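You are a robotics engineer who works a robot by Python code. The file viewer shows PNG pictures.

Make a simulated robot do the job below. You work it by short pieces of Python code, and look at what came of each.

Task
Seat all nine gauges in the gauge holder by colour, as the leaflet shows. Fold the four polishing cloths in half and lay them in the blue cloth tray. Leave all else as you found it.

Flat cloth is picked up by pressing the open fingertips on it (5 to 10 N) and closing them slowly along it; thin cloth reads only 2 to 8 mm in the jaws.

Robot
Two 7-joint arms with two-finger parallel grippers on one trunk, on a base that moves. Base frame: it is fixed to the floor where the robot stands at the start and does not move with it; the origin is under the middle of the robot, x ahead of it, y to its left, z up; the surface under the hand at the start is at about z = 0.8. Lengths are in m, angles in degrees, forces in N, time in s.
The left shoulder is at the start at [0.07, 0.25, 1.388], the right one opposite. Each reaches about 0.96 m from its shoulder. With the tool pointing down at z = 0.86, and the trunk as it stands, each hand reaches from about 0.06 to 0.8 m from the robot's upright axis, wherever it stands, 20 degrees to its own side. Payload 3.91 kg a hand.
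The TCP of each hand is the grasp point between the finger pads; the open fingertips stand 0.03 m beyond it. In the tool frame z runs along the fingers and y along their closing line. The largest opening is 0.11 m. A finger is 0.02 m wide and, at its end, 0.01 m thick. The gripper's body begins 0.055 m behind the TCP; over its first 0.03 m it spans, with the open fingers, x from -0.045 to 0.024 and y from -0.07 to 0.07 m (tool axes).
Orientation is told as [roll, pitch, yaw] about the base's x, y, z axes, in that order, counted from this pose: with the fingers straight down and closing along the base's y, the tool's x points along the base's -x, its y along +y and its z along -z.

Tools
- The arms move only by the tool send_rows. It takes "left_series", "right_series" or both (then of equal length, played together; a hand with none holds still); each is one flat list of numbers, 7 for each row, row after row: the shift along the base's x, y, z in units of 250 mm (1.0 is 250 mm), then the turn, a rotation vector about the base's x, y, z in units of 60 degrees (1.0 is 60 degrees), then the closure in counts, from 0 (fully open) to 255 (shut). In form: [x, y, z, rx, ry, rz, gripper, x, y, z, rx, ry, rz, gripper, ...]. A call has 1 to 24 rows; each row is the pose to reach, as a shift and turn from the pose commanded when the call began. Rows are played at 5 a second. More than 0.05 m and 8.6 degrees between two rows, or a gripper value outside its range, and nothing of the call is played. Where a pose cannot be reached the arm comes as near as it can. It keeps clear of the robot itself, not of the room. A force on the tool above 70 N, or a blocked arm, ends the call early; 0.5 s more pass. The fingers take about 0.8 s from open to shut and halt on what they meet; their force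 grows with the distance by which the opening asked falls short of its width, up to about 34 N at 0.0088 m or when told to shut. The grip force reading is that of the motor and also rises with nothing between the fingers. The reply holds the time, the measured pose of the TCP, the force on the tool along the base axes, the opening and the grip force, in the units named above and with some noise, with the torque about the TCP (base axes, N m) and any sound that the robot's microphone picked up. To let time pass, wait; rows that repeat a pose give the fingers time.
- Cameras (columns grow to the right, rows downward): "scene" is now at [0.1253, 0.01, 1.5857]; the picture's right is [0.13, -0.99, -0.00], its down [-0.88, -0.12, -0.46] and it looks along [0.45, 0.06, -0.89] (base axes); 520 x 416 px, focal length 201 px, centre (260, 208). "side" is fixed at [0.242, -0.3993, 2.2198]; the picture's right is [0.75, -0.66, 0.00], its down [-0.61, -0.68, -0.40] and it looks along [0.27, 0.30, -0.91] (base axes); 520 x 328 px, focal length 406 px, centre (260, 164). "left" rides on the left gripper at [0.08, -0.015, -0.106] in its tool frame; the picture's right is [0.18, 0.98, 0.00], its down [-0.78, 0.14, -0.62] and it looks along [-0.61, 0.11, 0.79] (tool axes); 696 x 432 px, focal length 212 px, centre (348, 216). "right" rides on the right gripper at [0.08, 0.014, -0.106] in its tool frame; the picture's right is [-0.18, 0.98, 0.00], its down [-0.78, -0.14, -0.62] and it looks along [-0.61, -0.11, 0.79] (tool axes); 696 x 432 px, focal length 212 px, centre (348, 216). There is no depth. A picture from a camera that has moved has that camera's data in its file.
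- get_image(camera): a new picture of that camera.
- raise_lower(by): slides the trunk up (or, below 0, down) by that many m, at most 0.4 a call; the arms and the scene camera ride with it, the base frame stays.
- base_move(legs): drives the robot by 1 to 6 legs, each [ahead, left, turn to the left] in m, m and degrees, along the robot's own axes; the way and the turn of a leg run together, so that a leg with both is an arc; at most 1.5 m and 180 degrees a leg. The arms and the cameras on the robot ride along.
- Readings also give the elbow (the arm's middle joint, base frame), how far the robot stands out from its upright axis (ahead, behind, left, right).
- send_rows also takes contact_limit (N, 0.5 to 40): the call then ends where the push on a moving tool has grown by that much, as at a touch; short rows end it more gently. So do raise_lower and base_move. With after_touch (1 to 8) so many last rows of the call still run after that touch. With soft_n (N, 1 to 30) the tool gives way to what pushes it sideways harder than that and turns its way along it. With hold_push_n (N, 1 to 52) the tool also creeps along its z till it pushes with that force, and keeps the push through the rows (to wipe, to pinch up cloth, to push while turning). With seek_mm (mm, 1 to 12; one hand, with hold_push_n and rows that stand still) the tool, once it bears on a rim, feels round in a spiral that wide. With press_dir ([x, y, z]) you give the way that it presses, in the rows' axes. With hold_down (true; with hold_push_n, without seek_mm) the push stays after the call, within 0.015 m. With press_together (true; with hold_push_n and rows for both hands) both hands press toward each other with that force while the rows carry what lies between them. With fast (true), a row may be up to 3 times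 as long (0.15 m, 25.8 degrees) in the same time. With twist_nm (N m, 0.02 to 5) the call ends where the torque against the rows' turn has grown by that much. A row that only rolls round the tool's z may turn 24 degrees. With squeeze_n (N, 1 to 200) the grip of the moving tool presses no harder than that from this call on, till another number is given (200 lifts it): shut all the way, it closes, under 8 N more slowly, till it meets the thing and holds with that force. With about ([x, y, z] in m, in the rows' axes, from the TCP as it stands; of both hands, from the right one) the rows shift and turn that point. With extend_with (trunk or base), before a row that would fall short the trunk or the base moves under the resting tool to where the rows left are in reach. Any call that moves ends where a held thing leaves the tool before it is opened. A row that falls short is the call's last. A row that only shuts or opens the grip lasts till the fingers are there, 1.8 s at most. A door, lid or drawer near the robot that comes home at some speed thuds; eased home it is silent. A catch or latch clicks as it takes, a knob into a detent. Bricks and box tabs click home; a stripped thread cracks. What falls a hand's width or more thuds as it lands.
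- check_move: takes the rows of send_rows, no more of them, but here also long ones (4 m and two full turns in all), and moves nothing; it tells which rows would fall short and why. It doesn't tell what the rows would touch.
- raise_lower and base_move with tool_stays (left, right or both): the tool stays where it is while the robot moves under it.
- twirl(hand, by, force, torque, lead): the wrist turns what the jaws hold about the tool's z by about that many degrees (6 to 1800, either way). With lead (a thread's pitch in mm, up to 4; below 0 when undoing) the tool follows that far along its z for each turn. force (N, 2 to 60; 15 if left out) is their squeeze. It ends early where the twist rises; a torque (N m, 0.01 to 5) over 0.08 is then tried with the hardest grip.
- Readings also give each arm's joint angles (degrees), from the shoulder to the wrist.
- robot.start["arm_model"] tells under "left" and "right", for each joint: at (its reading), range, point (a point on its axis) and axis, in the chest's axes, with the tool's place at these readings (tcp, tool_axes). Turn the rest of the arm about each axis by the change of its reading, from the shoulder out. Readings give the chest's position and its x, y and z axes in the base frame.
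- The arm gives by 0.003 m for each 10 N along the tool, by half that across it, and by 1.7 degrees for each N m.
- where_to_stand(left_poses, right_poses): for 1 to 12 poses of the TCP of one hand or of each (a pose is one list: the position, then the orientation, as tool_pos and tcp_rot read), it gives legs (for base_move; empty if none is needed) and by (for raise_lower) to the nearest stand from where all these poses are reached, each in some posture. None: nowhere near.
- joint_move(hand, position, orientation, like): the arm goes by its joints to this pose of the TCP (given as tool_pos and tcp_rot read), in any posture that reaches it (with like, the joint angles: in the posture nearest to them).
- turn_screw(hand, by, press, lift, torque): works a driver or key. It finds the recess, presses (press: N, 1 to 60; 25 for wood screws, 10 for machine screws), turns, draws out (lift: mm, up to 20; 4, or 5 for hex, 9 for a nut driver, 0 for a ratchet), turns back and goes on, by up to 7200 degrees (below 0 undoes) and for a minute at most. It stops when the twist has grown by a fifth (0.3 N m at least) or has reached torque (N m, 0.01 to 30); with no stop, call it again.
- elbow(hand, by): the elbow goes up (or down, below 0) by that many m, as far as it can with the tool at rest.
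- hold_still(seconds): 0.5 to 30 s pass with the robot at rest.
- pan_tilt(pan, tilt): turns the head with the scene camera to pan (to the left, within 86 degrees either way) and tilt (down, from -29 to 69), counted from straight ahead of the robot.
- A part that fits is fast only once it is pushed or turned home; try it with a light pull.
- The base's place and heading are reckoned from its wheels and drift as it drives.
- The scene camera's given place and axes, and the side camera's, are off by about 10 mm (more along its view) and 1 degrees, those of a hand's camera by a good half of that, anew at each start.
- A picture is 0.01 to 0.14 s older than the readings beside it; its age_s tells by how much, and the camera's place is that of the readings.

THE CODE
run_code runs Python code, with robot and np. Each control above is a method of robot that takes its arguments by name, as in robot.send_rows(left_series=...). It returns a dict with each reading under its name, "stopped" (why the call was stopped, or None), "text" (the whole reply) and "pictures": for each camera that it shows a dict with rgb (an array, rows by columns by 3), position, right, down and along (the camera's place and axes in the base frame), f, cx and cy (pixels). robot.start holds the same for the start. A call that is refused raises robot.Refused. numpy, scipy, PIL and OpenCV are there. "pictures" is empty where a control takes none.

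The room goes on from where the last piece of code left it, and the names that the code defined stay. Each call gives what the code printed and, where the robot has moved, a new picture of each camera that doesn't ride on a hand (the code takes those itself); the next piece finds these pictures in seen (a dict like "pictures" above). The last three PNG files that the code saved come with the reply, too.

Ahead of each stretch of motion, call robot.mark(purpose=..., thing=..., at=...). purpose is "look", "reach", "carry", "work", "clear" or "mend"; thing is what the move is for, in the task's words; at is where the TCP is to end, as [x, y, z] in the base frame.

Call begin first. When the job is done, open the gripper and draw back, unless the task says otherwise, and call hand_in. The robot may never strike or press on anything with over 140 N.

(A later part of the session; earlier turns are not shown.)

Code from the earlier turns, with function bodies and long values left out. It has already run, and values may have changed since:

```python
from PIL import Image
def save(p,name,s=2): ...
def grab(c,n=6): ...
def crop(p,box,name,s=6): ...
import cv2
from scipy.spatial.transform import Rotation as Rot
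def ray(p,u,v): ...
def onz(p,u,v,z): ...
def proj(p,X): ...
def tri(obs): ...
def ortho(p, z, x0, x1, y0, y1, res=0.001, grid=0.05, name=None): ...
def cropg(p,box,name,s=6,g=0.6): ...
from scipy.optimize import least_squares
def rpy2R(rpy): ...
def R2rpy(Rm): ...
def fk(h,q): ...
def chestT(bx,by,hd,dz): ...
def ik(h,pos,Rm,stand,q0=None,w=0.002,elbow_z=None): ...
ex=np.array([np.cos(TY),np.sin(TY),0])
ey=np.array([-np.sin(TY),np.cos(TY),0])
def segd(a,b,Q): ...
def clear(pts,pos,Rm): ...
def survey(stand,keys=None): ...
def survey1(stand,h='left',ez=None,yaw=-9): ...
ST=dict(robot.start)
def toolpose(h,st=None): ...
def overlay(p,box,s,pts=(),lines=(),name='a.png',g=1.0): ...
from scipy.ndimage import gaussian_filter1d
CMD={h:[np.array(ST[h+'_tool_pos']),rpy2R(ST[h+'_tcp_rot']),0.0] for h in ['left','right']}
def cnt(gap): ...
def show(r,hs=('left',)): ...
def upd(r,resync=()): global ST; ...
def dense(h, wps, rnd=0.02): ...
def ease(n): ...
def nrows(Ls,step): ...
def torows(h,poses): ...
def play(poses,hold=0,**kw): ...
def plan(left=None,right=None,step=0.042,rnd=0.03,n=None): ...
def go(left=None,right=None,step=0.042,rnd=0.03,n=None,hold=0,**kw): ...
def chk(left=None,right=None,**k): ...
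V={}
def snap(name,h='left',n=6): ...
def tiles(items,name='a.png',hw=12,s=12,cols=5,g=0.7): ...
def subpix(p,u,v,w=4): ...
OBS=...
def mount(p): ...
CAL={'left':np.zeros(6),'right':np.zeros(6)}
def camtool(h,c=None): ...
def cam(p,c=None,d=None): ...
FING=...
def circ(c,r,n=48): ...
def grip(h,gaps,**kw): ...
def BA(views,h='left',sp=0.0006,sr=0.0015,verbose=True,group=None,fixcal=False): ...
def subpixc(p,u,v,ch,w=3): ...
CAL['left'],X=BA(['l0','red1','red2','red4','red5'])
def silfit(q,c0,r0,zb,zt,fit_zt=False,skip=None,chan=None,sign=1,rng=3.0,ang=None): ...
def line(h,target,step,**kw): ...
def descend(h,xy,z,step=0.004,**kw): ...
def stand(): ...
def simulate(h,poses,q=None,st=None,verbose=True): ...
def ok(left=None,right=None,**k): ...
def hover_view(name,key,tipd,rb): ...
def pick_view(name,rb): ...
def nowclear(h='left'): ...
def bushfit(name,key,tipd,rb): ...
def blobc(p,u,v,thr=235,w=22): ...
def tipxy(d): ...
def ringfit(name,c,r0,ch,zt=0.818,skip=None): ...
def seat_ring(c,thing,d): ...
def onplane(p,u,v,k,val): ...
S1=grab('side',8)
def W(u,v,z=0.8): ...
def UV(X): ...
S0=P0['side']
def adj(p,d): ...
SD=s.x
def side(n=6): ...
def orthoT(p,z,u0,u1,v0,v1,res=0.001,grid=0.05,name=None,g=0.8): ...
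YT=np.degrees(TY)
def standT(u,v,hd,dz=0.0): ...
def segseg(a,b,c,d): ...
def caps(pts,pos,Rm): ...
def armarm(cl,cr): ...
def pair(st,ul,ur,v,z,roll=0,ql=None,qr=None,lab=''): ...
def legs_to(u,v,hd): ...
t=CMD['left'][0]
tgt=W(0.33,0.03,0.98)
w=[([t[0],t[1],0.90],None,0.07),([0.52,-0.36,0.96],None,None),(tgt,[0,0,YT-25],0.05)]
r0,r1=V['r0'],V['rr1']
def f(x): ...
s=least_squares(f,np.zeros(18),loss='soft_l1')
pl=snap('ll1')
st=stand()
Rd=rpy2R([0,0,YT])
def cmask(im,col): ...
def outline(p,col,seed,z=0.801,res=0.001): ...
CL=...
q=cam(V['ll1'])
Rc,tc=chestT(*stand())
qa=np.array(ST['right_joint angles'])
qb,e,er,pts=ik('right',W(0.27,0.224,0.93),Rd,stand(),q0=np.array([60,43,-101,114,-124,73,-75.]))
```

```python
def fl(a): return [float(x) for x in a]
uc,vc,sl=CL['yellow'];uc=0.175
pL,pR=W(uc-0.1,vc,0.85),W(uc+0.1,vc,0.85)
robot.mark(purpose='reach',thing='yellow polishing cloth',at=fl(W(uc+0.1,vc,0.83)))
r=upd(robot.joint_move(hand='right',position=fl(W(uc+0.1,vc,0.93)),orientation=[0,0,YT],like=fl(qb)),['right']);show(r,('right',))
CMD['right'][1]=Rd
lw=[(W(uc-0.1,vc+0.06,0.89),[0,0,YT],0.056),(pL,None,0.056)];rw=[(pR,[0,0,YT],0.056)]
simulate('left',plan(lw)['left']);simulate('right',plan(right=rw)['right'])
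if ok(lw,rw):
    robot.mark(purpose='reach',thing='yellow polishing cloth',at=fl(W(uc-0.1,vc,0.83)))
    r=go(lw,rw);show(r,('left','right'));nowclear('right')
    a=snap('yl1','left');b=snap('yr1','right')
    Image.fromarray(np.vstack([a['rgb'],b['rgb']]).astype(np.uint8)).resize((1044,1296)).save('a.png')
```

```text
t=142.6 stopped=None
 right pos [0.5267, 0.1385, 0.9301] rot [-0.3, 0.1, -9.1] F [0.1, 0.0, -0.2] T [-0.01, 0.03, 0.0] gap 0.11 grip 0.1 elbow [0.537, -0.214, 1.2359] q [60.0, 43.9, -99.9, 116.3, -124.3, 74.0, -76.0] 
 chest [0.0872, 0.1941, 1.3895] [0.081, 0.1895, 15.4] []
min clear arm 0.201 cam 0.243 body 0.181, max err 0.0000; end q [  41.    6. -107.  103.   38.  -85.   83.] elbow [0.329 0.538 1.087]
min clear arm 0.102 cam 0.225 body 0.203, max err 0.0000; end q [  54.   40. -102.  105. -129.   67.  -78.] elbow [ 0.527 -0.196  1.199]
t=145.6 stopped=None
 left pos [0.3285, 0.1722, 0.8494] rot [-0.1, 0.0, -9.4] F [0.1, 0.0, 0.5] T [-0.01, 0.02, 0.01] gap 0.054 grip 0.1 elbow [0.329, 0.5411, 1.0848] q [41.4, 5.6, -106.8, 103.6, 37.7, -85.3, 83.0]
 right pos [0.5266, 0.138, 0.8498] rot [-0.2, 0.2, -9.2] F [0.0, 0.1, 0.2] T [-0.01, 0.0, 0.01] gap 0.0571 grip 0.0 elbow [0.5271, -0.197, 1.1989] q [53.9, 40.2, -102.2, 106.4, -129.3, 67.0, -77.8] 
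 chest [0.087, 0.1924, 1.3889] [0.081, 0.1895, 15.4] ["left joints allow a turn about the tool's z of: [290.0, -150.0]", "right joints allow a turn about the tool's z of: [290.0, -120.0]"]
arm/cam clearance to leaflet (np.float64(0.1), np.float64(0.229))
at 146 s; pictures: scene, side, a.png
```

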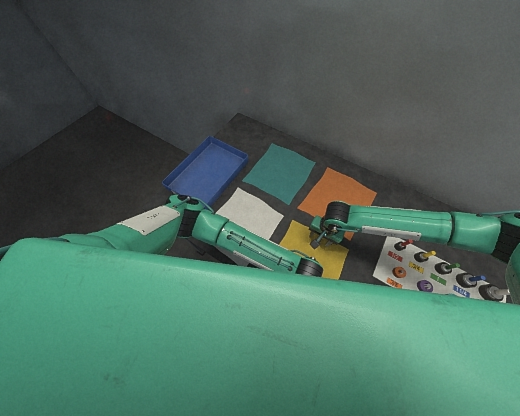

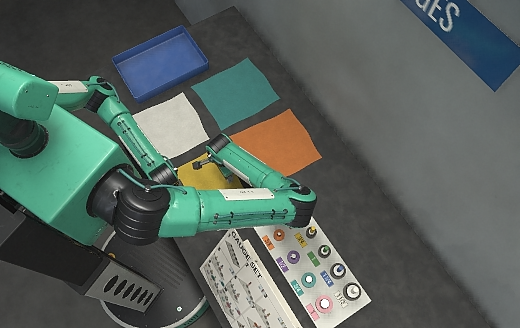

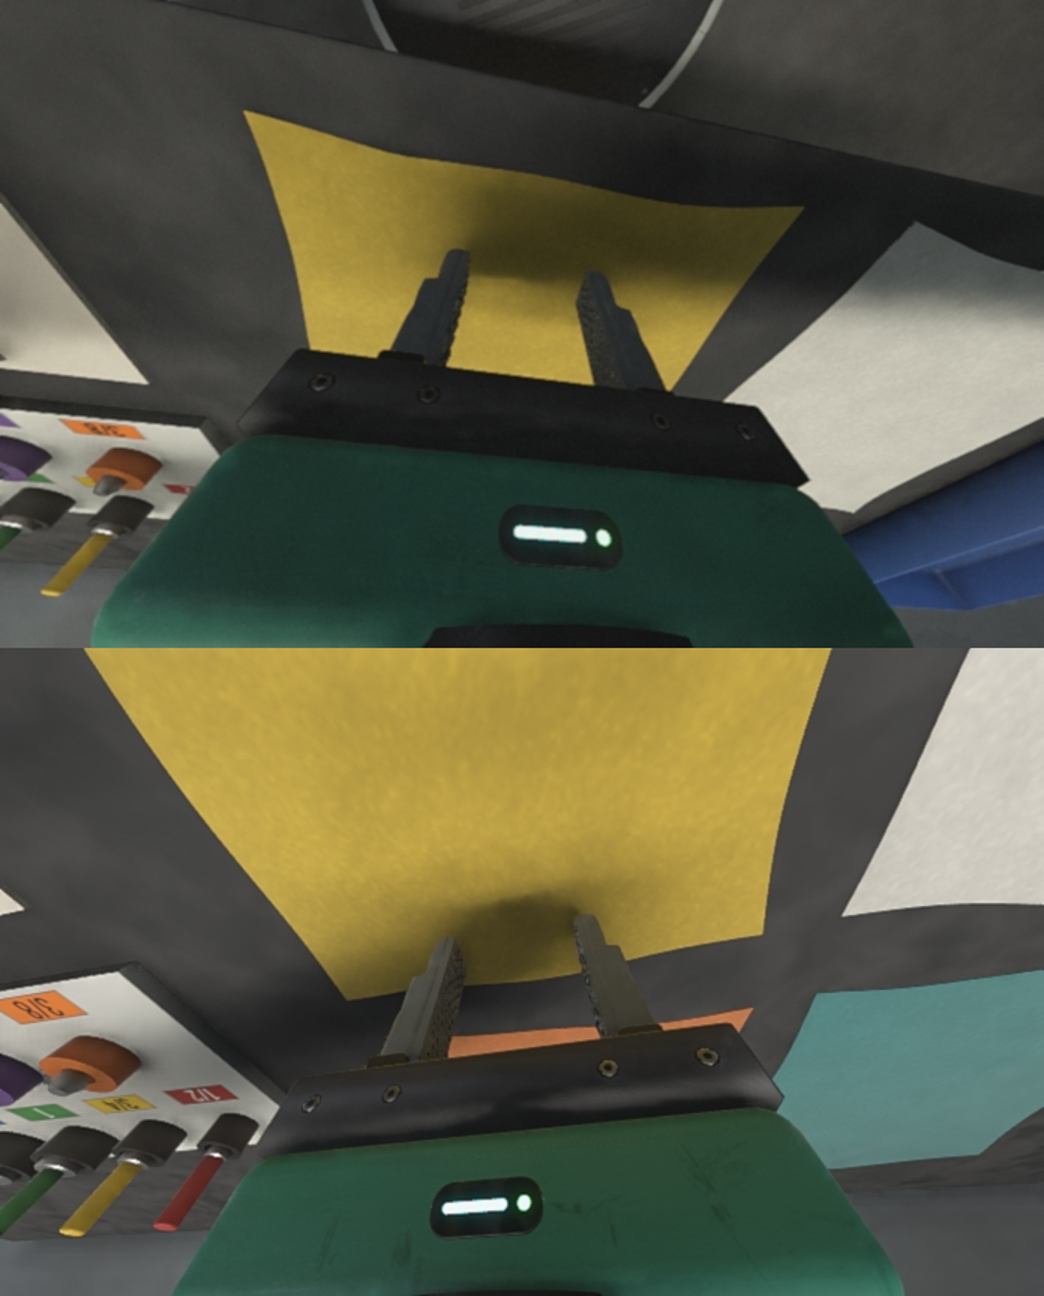

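```python
def midcheck(view,col,z=0.801):
    q=cam(V[view]);t=UV(q['tp']);res=0.0005
    im=orthoT(q,z,t[0]-0.06,t[0]+0.06,t[1]-0.18,t[1]+0.18,res,grid=0,g=0.6).astype(float)
    ch={'yellow':im[...,1]-im[...,2],'orange':im[...,0]-im[...,2],'teal':im[...,1]-im[...,0],'white':im.mean(2)}[col]
    out=[]
    for du in (-0.02,0,0.02):
        row=gaussian_filter1d(ch[int((0.06-du)/res)-3:int((0.06-du)/res)+4].mean(0),2);g=np.gradient(row);vs=t[1]+0.18-np.arange(len(row))*res
        hi=vs[np.argmax(g*(abs(vs-t[1]-0.125)<0.02))];lo=vs[np.argmin(g*(abs(vs-t[1]+0.125)<0.02))]
        out.append(((hi+lo)/2-t[1],hi-lo))
    print(view,'tcp',np.round(t,4),'mid offset,width',np.round(out,4).tolist());return np.mean(out,0)[0]
dl=midcheck('yl1','yellow');dr=midcheck('yr1','yellow')
```

```text
yl1 tcp [0.0737 0.223  0.8494] mid offset,width [[0.0008, 0.2445], [0.0008, 0.2435], [0.0005, 0.244]]
yr1 tcp [0.2748 0.2213 0.8498] mid offset,width [[0.0015, 0.251], [0.0033, 0.2525], [0.0048, 0.2555]]
at 146 s; pictures: none, as the robot has not moved
```

```python
def still(gaps,**kw):
    return play({h:[(CMD[h][0],CMD[h][1],cnt(x)) for x in gaps] for h in ('left','right')},**kw)
def two(name='a.png',tag='t',n=3):
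    a=snap(tag+'l','left',n);b=snap(tag+'r','right',n)
    im=np.vstack([a['rgb'][:300],b['rgb'][:300]]);Image.fromarray((255*(im/255)**0.75).astype(np.uint8)).resize((1392,1200),Image.BICUBIC).save(name)
def pinch(dl,dr,gap=0.056,f=7):
    po={}
    for h,d in (('left',dl),('right',dr)):
        p,Rm,g=CMD[h];po[h]=[(np.r_[(p+ey*d)[:2],z],Rm,cnt(gap)) for z in (0.842,0.836,0.834,0.834,0.834,0.834,0.834)]
    r=play(po,hold_push_n=f,squeeze_n=200);show(r,('left','right'))
    if min(r['left_wrist_force'][2],r['right_wrist_force'][2])>3.5:
        r=still(list(np.linspace(gap,0,13)[1:])+[0,0],hold_push_n=f);show(r,('left','right'))
    return r
robot.mark(purpose='work',thing='yellow polishing cloth',at=fl(W(uc-0.1,vc,0.83)))
r=pinch(0.0005,0.002);two()
```

```text
t=147.2 stopped=None
 left pos [0.3291, 0.1726, 0.8305] rot [0.1, -0.1, -9.5] F [-0.9, 0.6, 6.3] T [0.17, -0.03, 0.02] gap 0.0542 grip 1.0 elbow [0.3231, 0.5382, 1.0799] q [40.2, 5.5, -107.4, 100.8, 36.5, -83.5, 81.9]
 right pos [0.5272, 0.1405, 0.8341] rot [0.4, 0.0, -9.2] F [0.4, -1.1, 6.1] T [0.02, 0.0, -0.02] gap 0.0539 grip 1.4 elbow [0.5241, -0.192, 1.1911] q [52.7, 39.3, -102.3, 104.1, -130.5, 65.2, -78.0] 
 chest [0.086, 0.1923, 1.3888] [0.081, 0.1895, 15.4] ["left joints allow a turn about the tool's z of: [290.0, -150.0]", "right joints allow a turn about the tool's z of: [290.0, -120.0]"]
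t=150.3 stopped=None
 left pos [0.3295, 0.1725, 0.8305] rot [0.1, -0.2, -9.5] F [0.1, 0.9, 7.9] T [0.06, 0.03, 0.01] gap 0.0018 grip 33.6 elbow [0.3221, 0.5381, 1.0789] q [40.1, 5.5, -107.2, 100.8, 36.3, -83.5, 81.7]
 right pos [0.5269, 0.1407, 0.8341] rot [0.3, 0.0, -9.4] F [-0.2, 0.3, 7.4] T [0.03, 0.01, 0.02] gap 0.002 grip 34.4 elbow [0.5241, -0.192, 1.1911] q [52.6, 39.3, -102.3, 104.0, -130.4, 65.3, -77.9] 
 chest [0.0858, 0.1926, 1.3891] [0.081, 0.1895, 15.4] ["left joints allow a turn about the tool's z of: [290.0, -150.0]", "right joints allow a turn about the tool's z of: [290.0, -120.0]"]
at 150 s; pictures: scene, side, a.png
```

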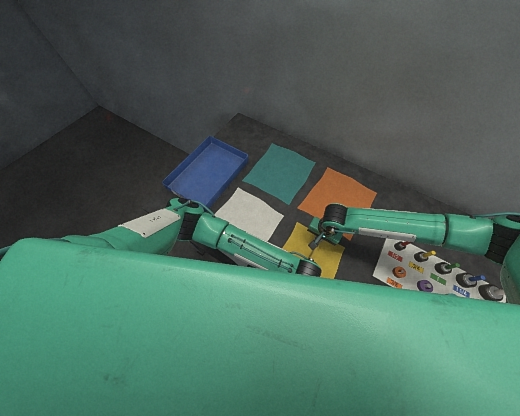

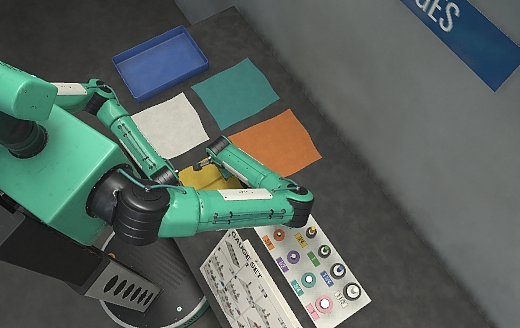

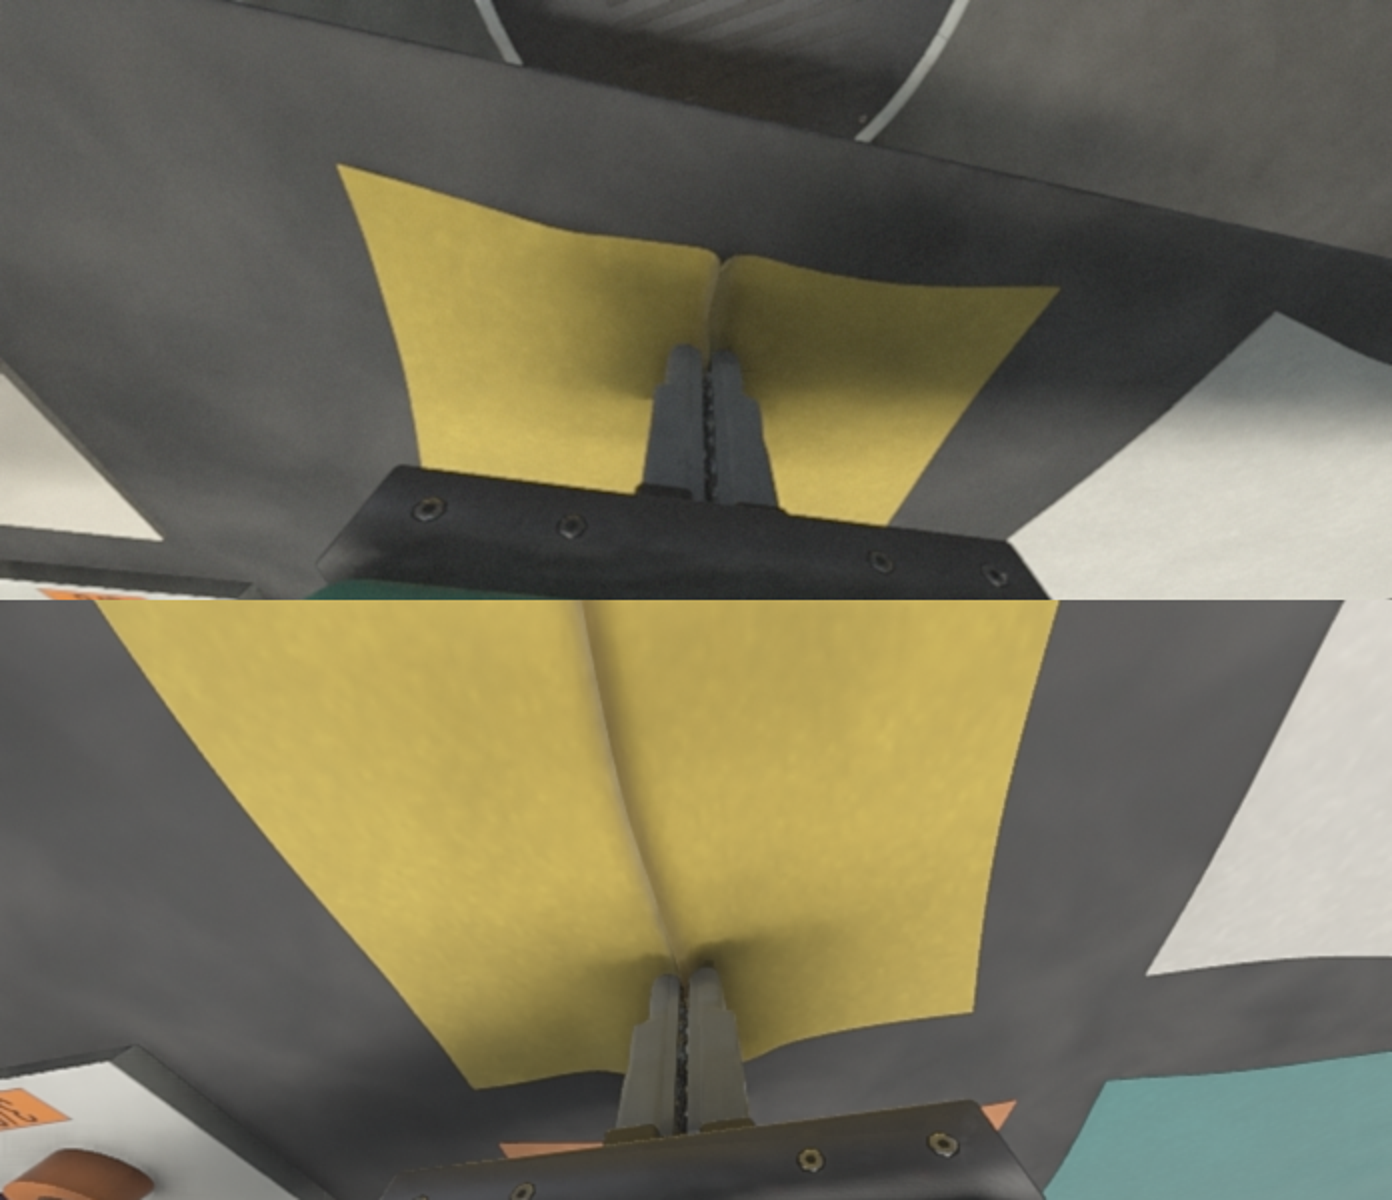

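```python
def halfw(view,col,z=0.801):
    q=cam(V[view]);t=UV(q['tp']);res=0.0005
    im=orthoT(q,z,t[0]-0.06,t[0]+0.06,t[1]-0.18,t[1]+0.18,res,grid=0,g=0.6).astype(float)
    ch={'yellow':im[...,1]-im[...,2],'orange':im[...,0]-im[...,2],'teal':im[...,1]-im[...,0],'white':im.mean(2)}[col]
    row=gaussian_filter1d(ch[110:130].mean(0),2);g=np.gradient(row);vs=0.18-np.arange(len(row))*res
    print(view,'left half %.4f right half %.4f'%(vs[np.argmax(g*(abs(vs-0.105)<0.025))],-vs[np.argmin(g*(abs(vs+0.105)<0.025))]))
halfw('tl','yellow');halfw('tr','yellow')
def both(ds,**kw):
    # ds: list of (du,dv,dz) offsets from the commanded poses, same for both hands
    return [[(CMD[h][0]+ex*d[0]+ey*d[1]+np.array([0,0,d[2]]),None,None) for d in ds] for h in ('left','right')]
ZOFF=CMD['right'][0][2]-CMD['left'][0][2]
lw,rw=both([(0,0,0.10),(0.03,0.06,0.17)])
if ok(lw,rw):
    robot.mark(purpose='work',thing='yellow polishing cloth',at=fl(lw[-1][0]))
    r=go(lw,rw,step=0.022);show(r,('left','right'));two()
    S2=side();cropg(S2,(100,80,300,240),'b.png',6,0.8)
    cropg(grab('scene'),(200,170,380,300),'c.png',6,0.8)
```

```text
tl left half 0.1035 right half 0.1055
tr left half 0.1060 right half 0.1090
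t=153.1 stopped=None
 left pos [0.3689, 0.2273, 0.9983] rot [-0.1, -0.1, -9.5] F [0.8, -0.2, 0.3] T [0.0, -0.05, 0.0] gap 0.0018 grip 34.1 elbow [0.3652, 0.5951, 1.143] q [51.7, 11.9, -94.4, 121.6, 51.2, -99.0, 83.0]
 right pos [0.5665, 0.1943, 1.0012] rot [0.0, 0.1, -9.4] F [-0.8, -0.1, -0.1] T [0.04, 0.04, 0.0] gap 0.002 grip 34.3 elbow [0.567, -0.171, 1.2579] q [66.6, 37.8, -93.7, 113.4, -114.5, 81.2, -77.0] 
 chest [0.0874, 0.1931, 1.3893] [0.081, 0.1895, 15.4] ["left joints allow a turn about the tool's z of: [280.0, -100.0]", "right joints allow a turn about the tool's z of: [270.0, -100.0]"]
at 154 s; pictures: scene, side, a.png, b.png, c.png
```

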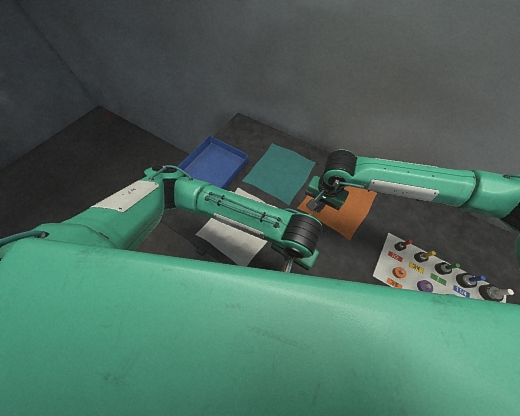

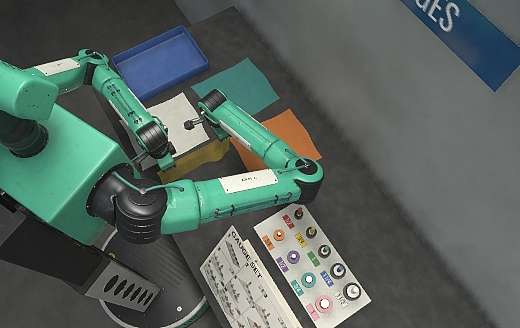

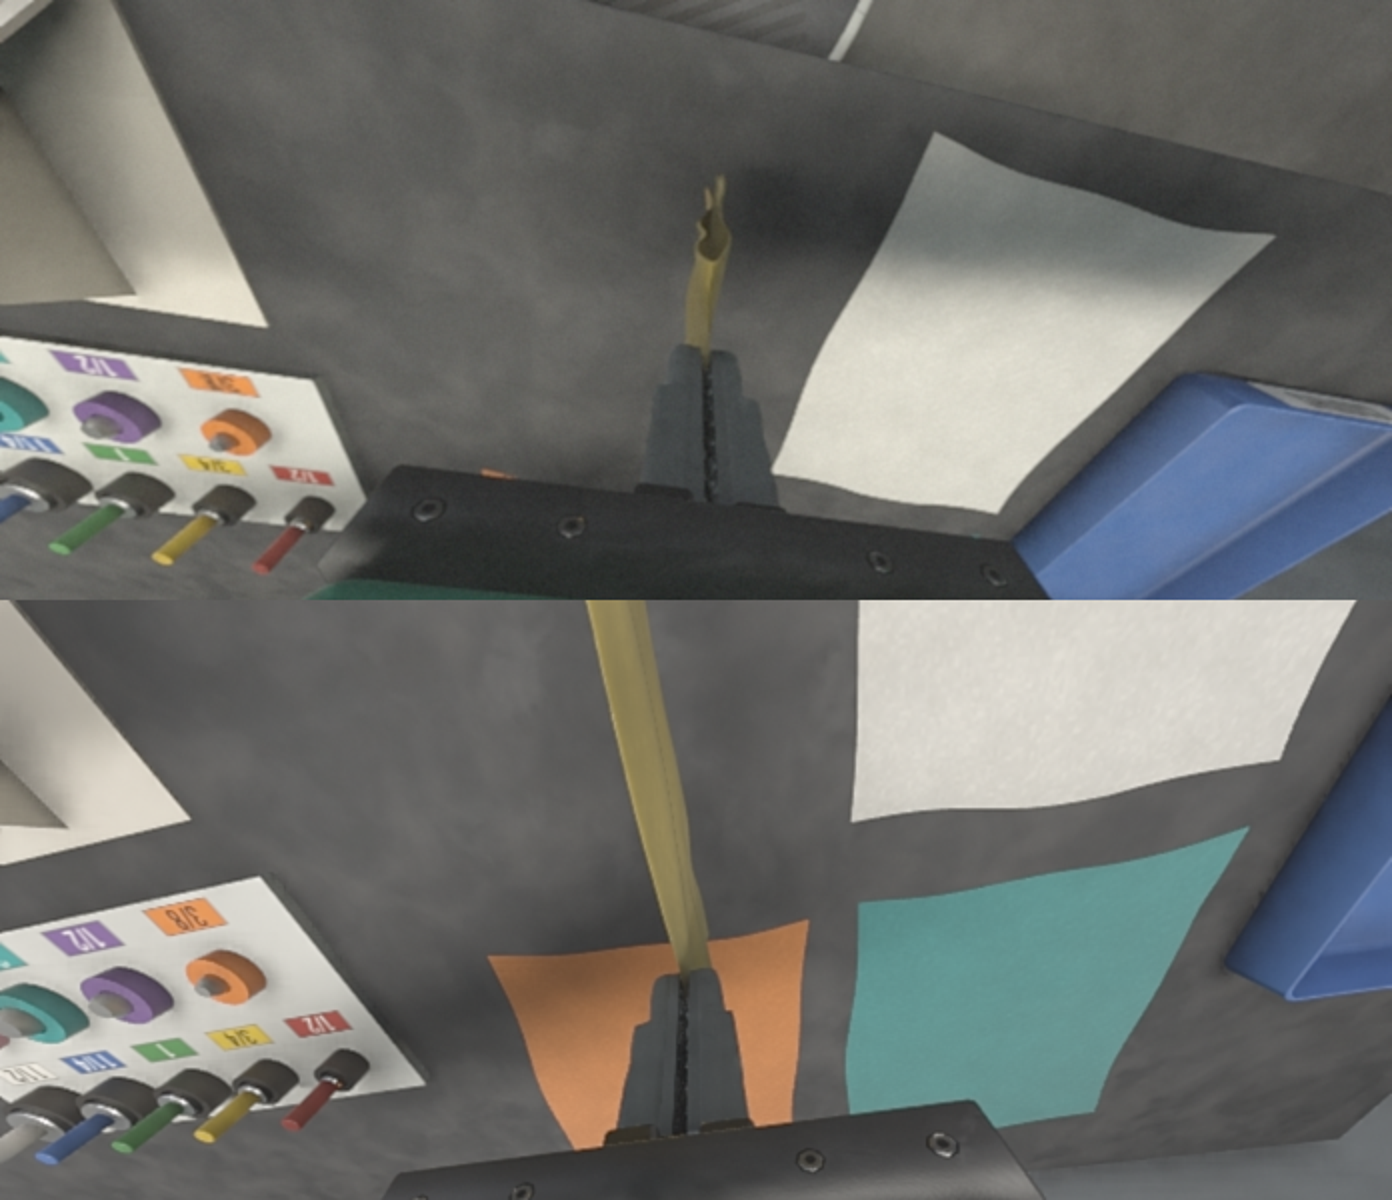

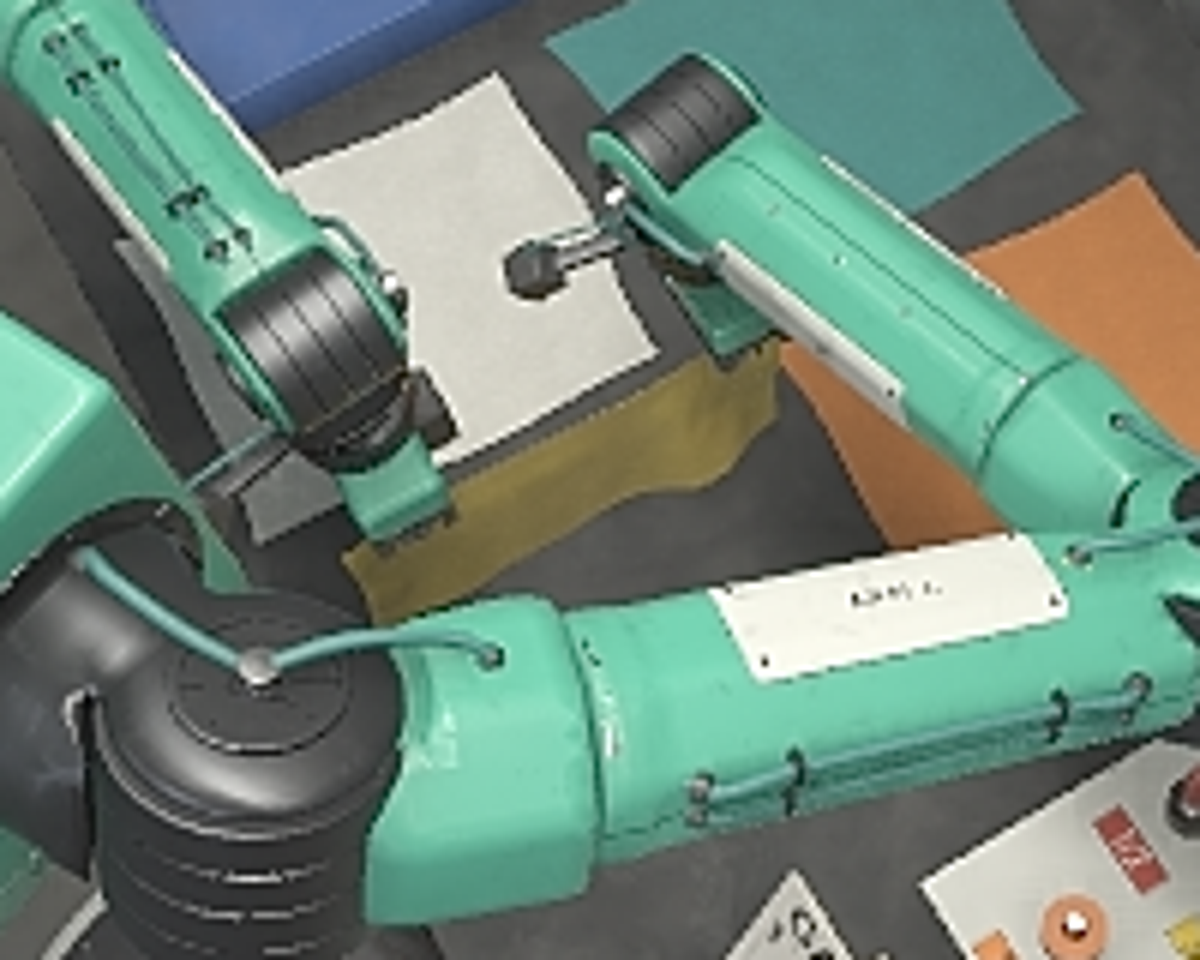

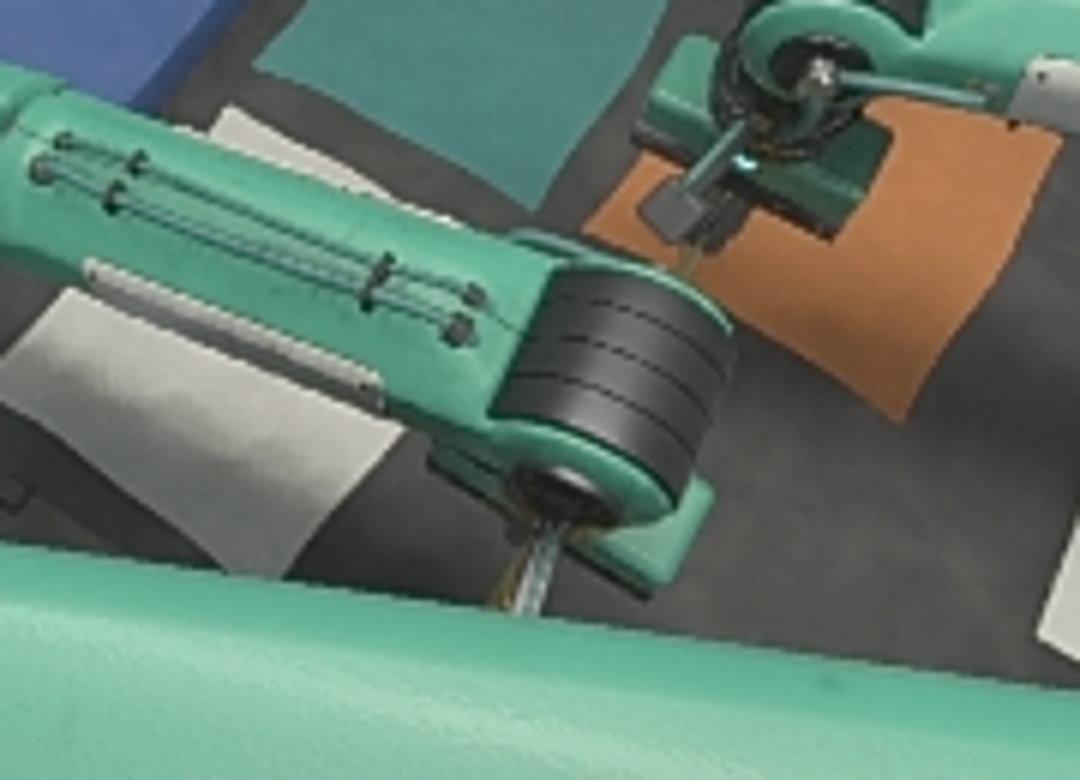

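```python
C2=grab('scene',12)
cropg(C2,(125,185,235,265),'a.png',10,0.35)
q=cam(V['ll1']);q2=cam(V['tl']);Ss=adj(S1,SD)
cropg(V['ll1'],(400,120,630,280),'b.png',6,0.7)
print('near-right rim',UV(tri([(q,435,146),(q2,616,203),(Ss,100+355/10,15+830/10)])[0]))
print('near-left rim',UV(tri([(q,610,179),(Ss,100+115/10,15+432/10)])[0]))
for nm,uv in (('NR',(135.5,98.3)),('NL',(111.5,58.2)),('FL',(182,24.5)),('FR',(208.7,61.5))): print(nm,UV(onz(Ss,*uv,0.85)))
```

```text
near-right rim [0.1352603  0.68992003 0.84387745]
near-left rim [0.13381994 0.93381739 0.83827411]
NR [0.13470635 0.68606989 0.85      ]
NL [0.13402151 0.92246882 0.85      ]
FL [0.46996228 0.92559907 0.85      ]
FR [0.47108293 0.68749119 0.85      ]
at 154 s; pictures: a.png, b.png
```

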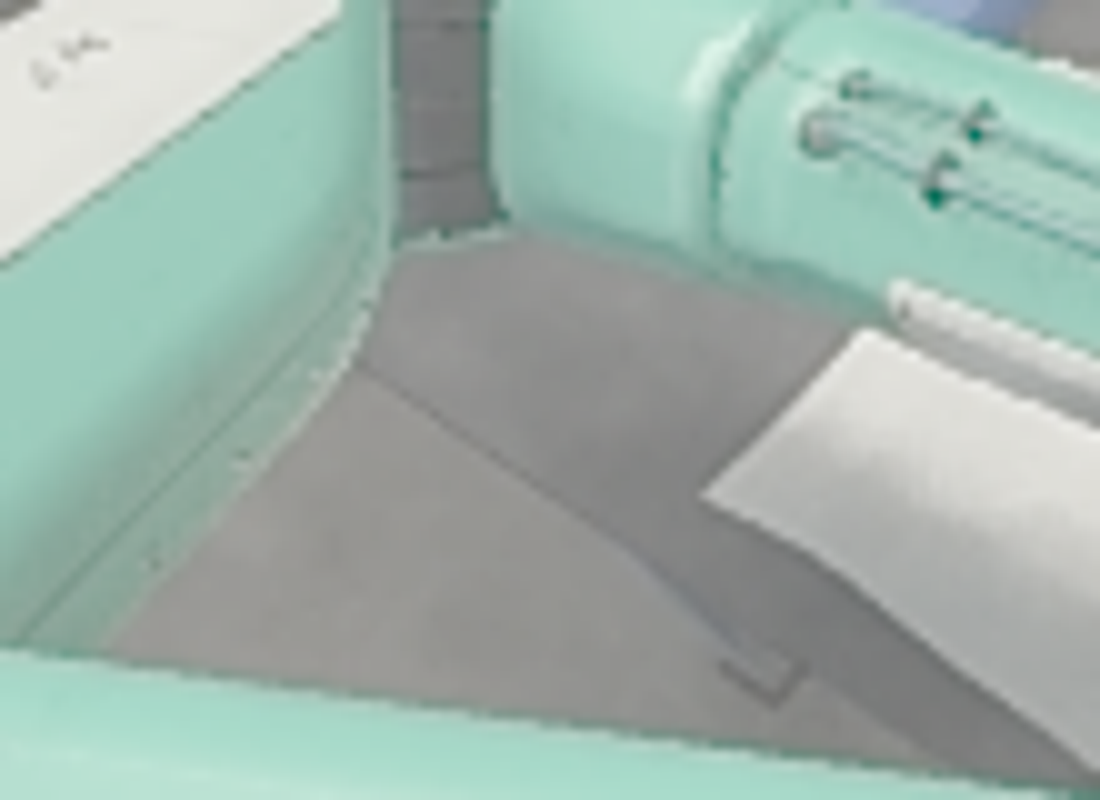

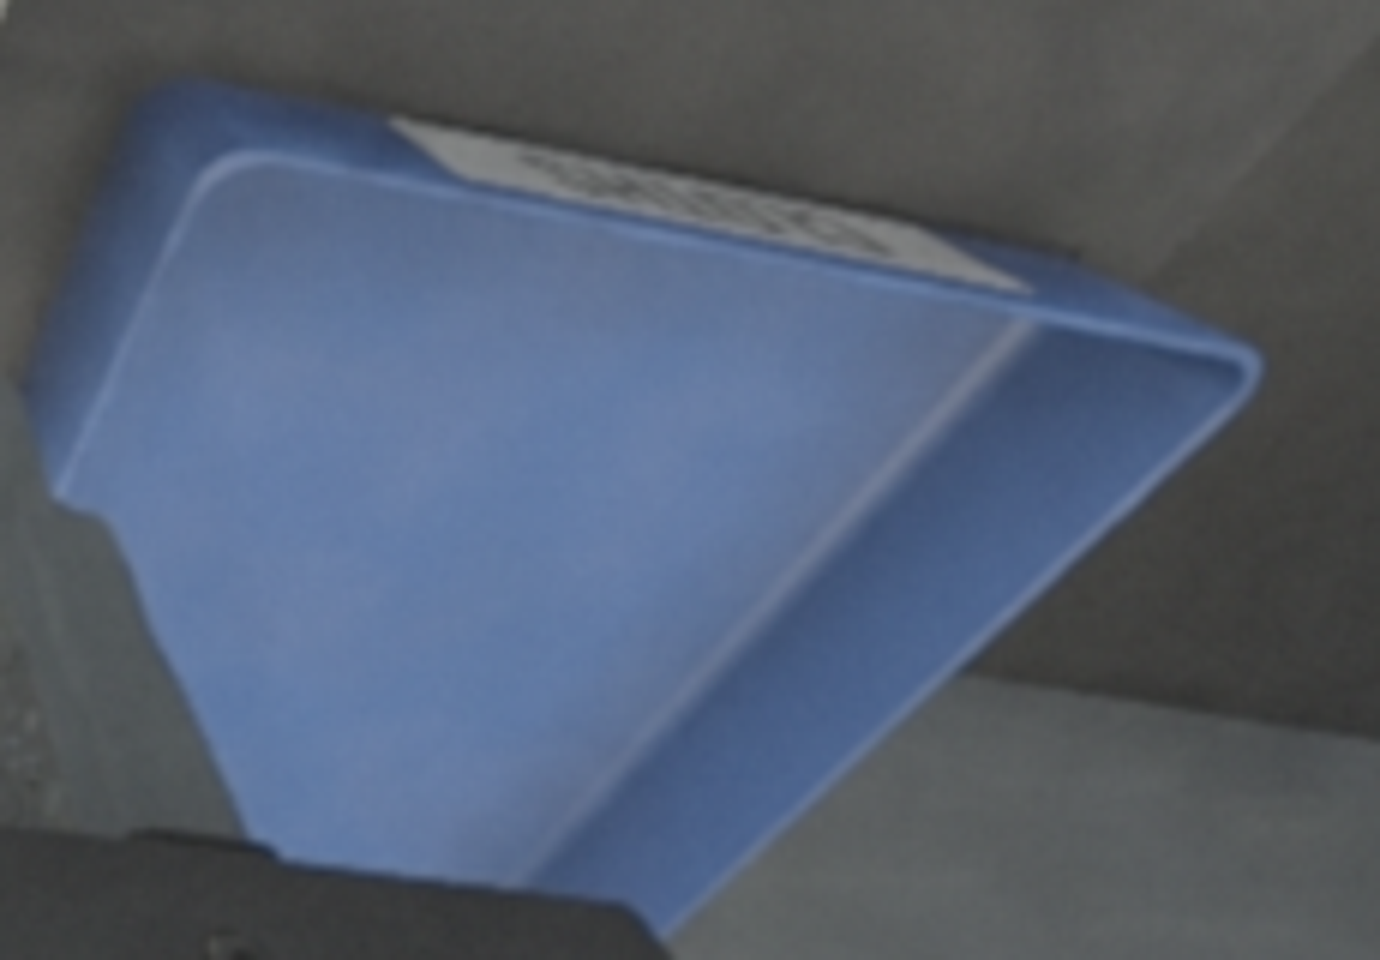

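```python
print('leg foot',[np.round(UV(onz(C2,125+a/10,185+b/10,0.0)),3) for a,b in ((722,665),(775,705),(808,660))])
def drive(u,v,hd,purpose,thing,at):
    robot.mark(purpose=purpose,thing=thing,at=fl(at))
    r=upd(robot.base_move(legs=legs_to(u,v,hd)),['left','right']);show(r,('left','right'))
    print('stand',np.round(UV([*stand()[:2],0]),3),'hands',np.round(UV(r['left_tool_pos']),3),np.round(UV(r['right_tool_pos']),3));return r
foot=UV(onz(C2,125+77.5,185+70.5,0.0))
if np.hypot(foot[0]+0.12,foot[1]-0.53)>0.35:
    r=drive(-0.12,0.53,25,'carry','yellow polishing cloth',W(0.203,0.86,0.84));two()
```

```text
leg foot [array([0.026, 0.917, 0.   ]), array([0.024, 0.86 , 0.   ]), array([0.066, 0.861, 0.   ])]
t=156.5 stopped=None
 left pos [0.4707, 0.5499, 0.998] rot [-0.1, -0.1, -9.4] F [0.9, -0.1, 0.4] T [0.0, -0.03, 0.0] gap 0.0018 grip 34.0 elbow [0.467, 0.9169, 1.1429] q [51.7, 11.9, -94.4, 121.6, 51.2, -99.0, 83.1]
 right pos [0.6687, 0.5174, 1.0008] rot [0.0, 0.1, -9.4] F [-0.9, 0.2, 0.0] T [0.0, 0.05, 0.0] gap 0.002 grip 33.6 elbow [0.6701, 0.152, 1.2579] q [66.5, 37.8, -93.7, 113.4, -114.5, 81.1, -77.0] 
 chest [0.1899, 0.5153, 1.3891] [0.1858, 0.5136, 15.3] []
stand [-0.122  0.537  0.   ] hands [0.153 0.619 0.998] [0.354 0.619 1.001]
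at 157 s; pictures: scene, side, a.png
```

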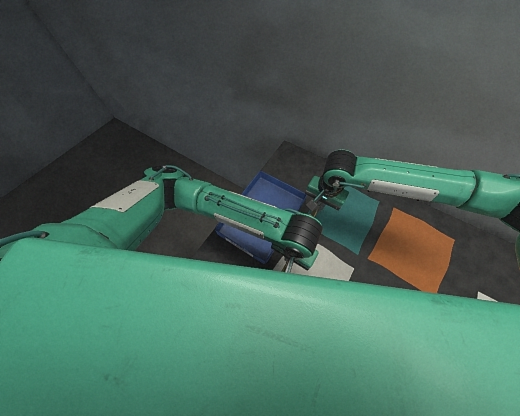

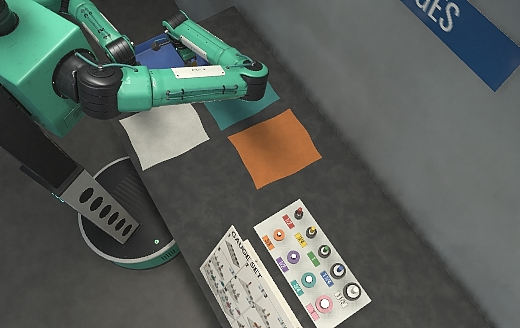

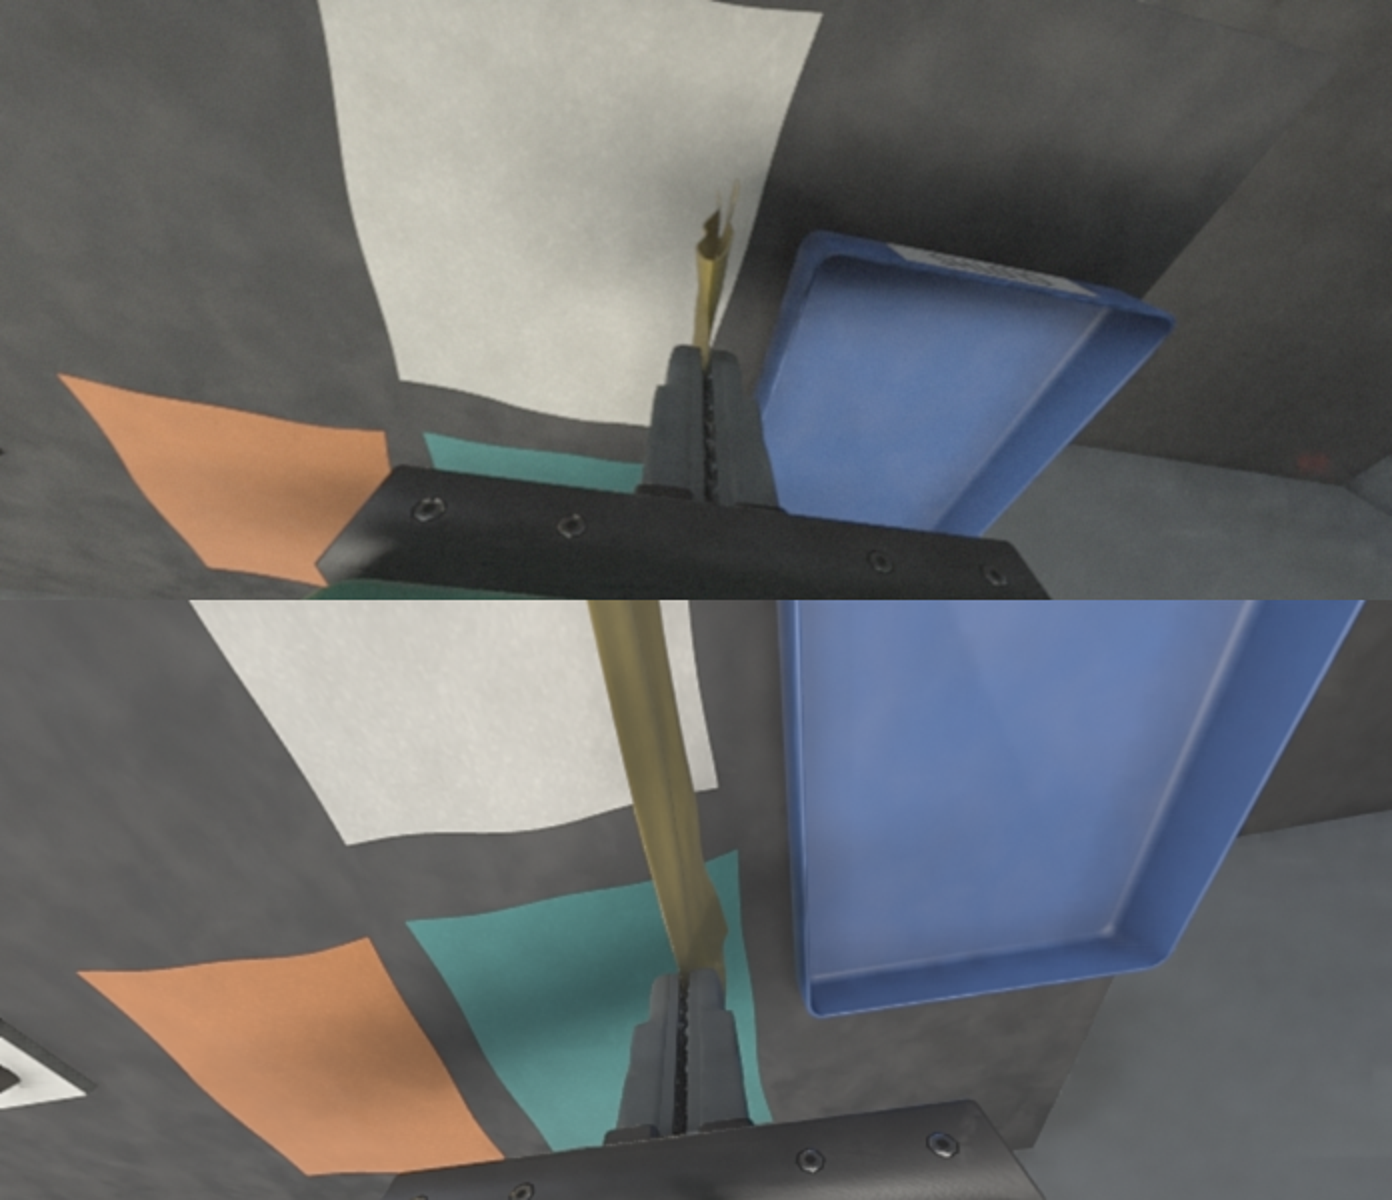

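```python
ql,qr=cam(V['tl']),cam(V['tr'])
def drift(items):
    ds=[]
    for q,n,uv in items:
        a=UV(onz(q,*subpix(q,*uv),0.801));d=(a-UV(X[n]))[:2];ds.append(d);print(n,np.round(d,4))
    return np.mean(ds,0)
dd=drift([(ql,'wNL',(411,7)),(ql,'wFR',(200,190)),(qr,'wFR',(173,122.5)),(qr,'wFL',(359,94))])
for z in (0.84,0.845): print('rim',np.round([UV(onz(ql,409,127.5,z)),UV(onz(ql,587,159,z)),UV(onz(qr,405,209,z)),UV(onz(qr,583,182.5,z))],3).tolist())
def laypath(uc_,v0,v1,zs,Lh=0.11,rimv=0.69):
    zt=zs+Lh+0.03   # TCP height at which the hanging edges touch
    pts=[(rimv-0.02,max(0.993,zt+0.03)),(rimv+0.015,max(0.983,zt+0.022)),(v0,zt),(v0+0.035,zt-0.02),(v1,zs+0.036)]
    sep=np.linalg.norm((CMD['right'][0]-CMD['left'][0])[:2])
    return [[(W(uc_+s_*sep/2,v,z+dz),[0,0,YT],None) for v,z in pts] for s_,dz in ((-1,0),(1,0.003))]
lw,rw=laypath(0.303+dd[0],0.735+dd[1],0.865+dd[1],0.803)
print(ok(lw,rw));simulate('right',plan(right=rw)['right']);simulate('left',plan(left=lw)['left']);
```

```text
wNL [-0.0012 -0.0012]
wFR [-0.0027  0.0014]
wFR [-0.0049 -0.0009]
wFL [-0.0045 -0.0025]
rim [[0.136, 0.687, 0.84], [0.133, 0.927, 0.84], [0.474, 0.688, 0.84], [0.476, 0.938, 0.84]]
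rim [[0.135, 0.685, 0.845], [0.132, 0.921, 0.845], [0.471, 0.687, 0.845], [0.472, 0.933, 0.845]]
True
min clear arm 0.354 cam 0.635 body 0.607, max err 0.0000; end q [  58.   -6.  -94.   45. -113.   68.  -99.] elbow [0.628 0.437 1.18 ]
min clear arm 0.606 cam 0.635 body 0.587, max err 0.0000; end q [ 49.  39. -96. 102.  50. -68.  49.] elbow [0.362 1.064 1.177]
at 159 s; pictures: scene, side
```

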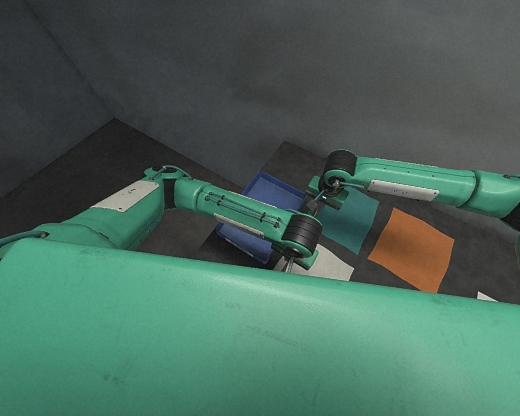

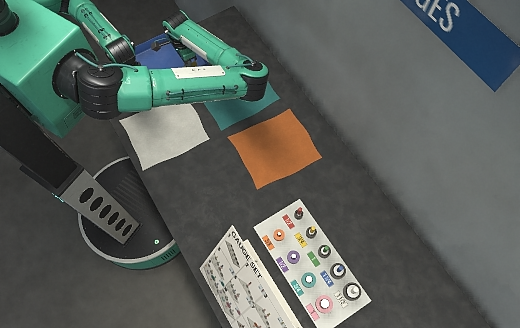

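```python
lw,rw=laypath(0.303,0.735,0.865,0.803)
robot.mark(purpose='carry',thing='yellow polishing cloth',at=fl(lw[-1][0]))
r=go(lw,rw,step=0.019,rnd=0.012);show(r,('left','right'));two()
```

```text
t=163.8 stopped=None
 left pos [0.5593, 0.7843, 0.8387] rot [-0.1, -0.3, -9.4] F [-0.2, 0.0, 0.6] T [-0.03, -0.02, 0.0] gap 0.0018 grip 34.2 elbow [0.359, 1.0629, 1.1739] q [49.1, 38.3, -95.2, 102.3, 49.5, -69.0, 48.4]
 right pos [0.7576, 0.7523, 0.8419] rot [0.0, -0.1, -9.4] F [-0.1, 0.2, 0.5] T [-0.04, 0.03, 0.0] gap 0.002 grip 34.1 elbow [0.631, 0.433, 1.1811] q [58.8, -4.6, -94.6, 46.2, -112.8, 67.6, -98.5] 
 chest [0.1893, 0.5169, 1.3883] [0.1858, 0.5135, 15.3] ["left joints allow a turn about the tool's z of: [240.0, -190.0]", "right joints allow a turn about the tool's z of: [290.0, -70.0]"]
at 164 s; pictures: scene, side, a.png
```

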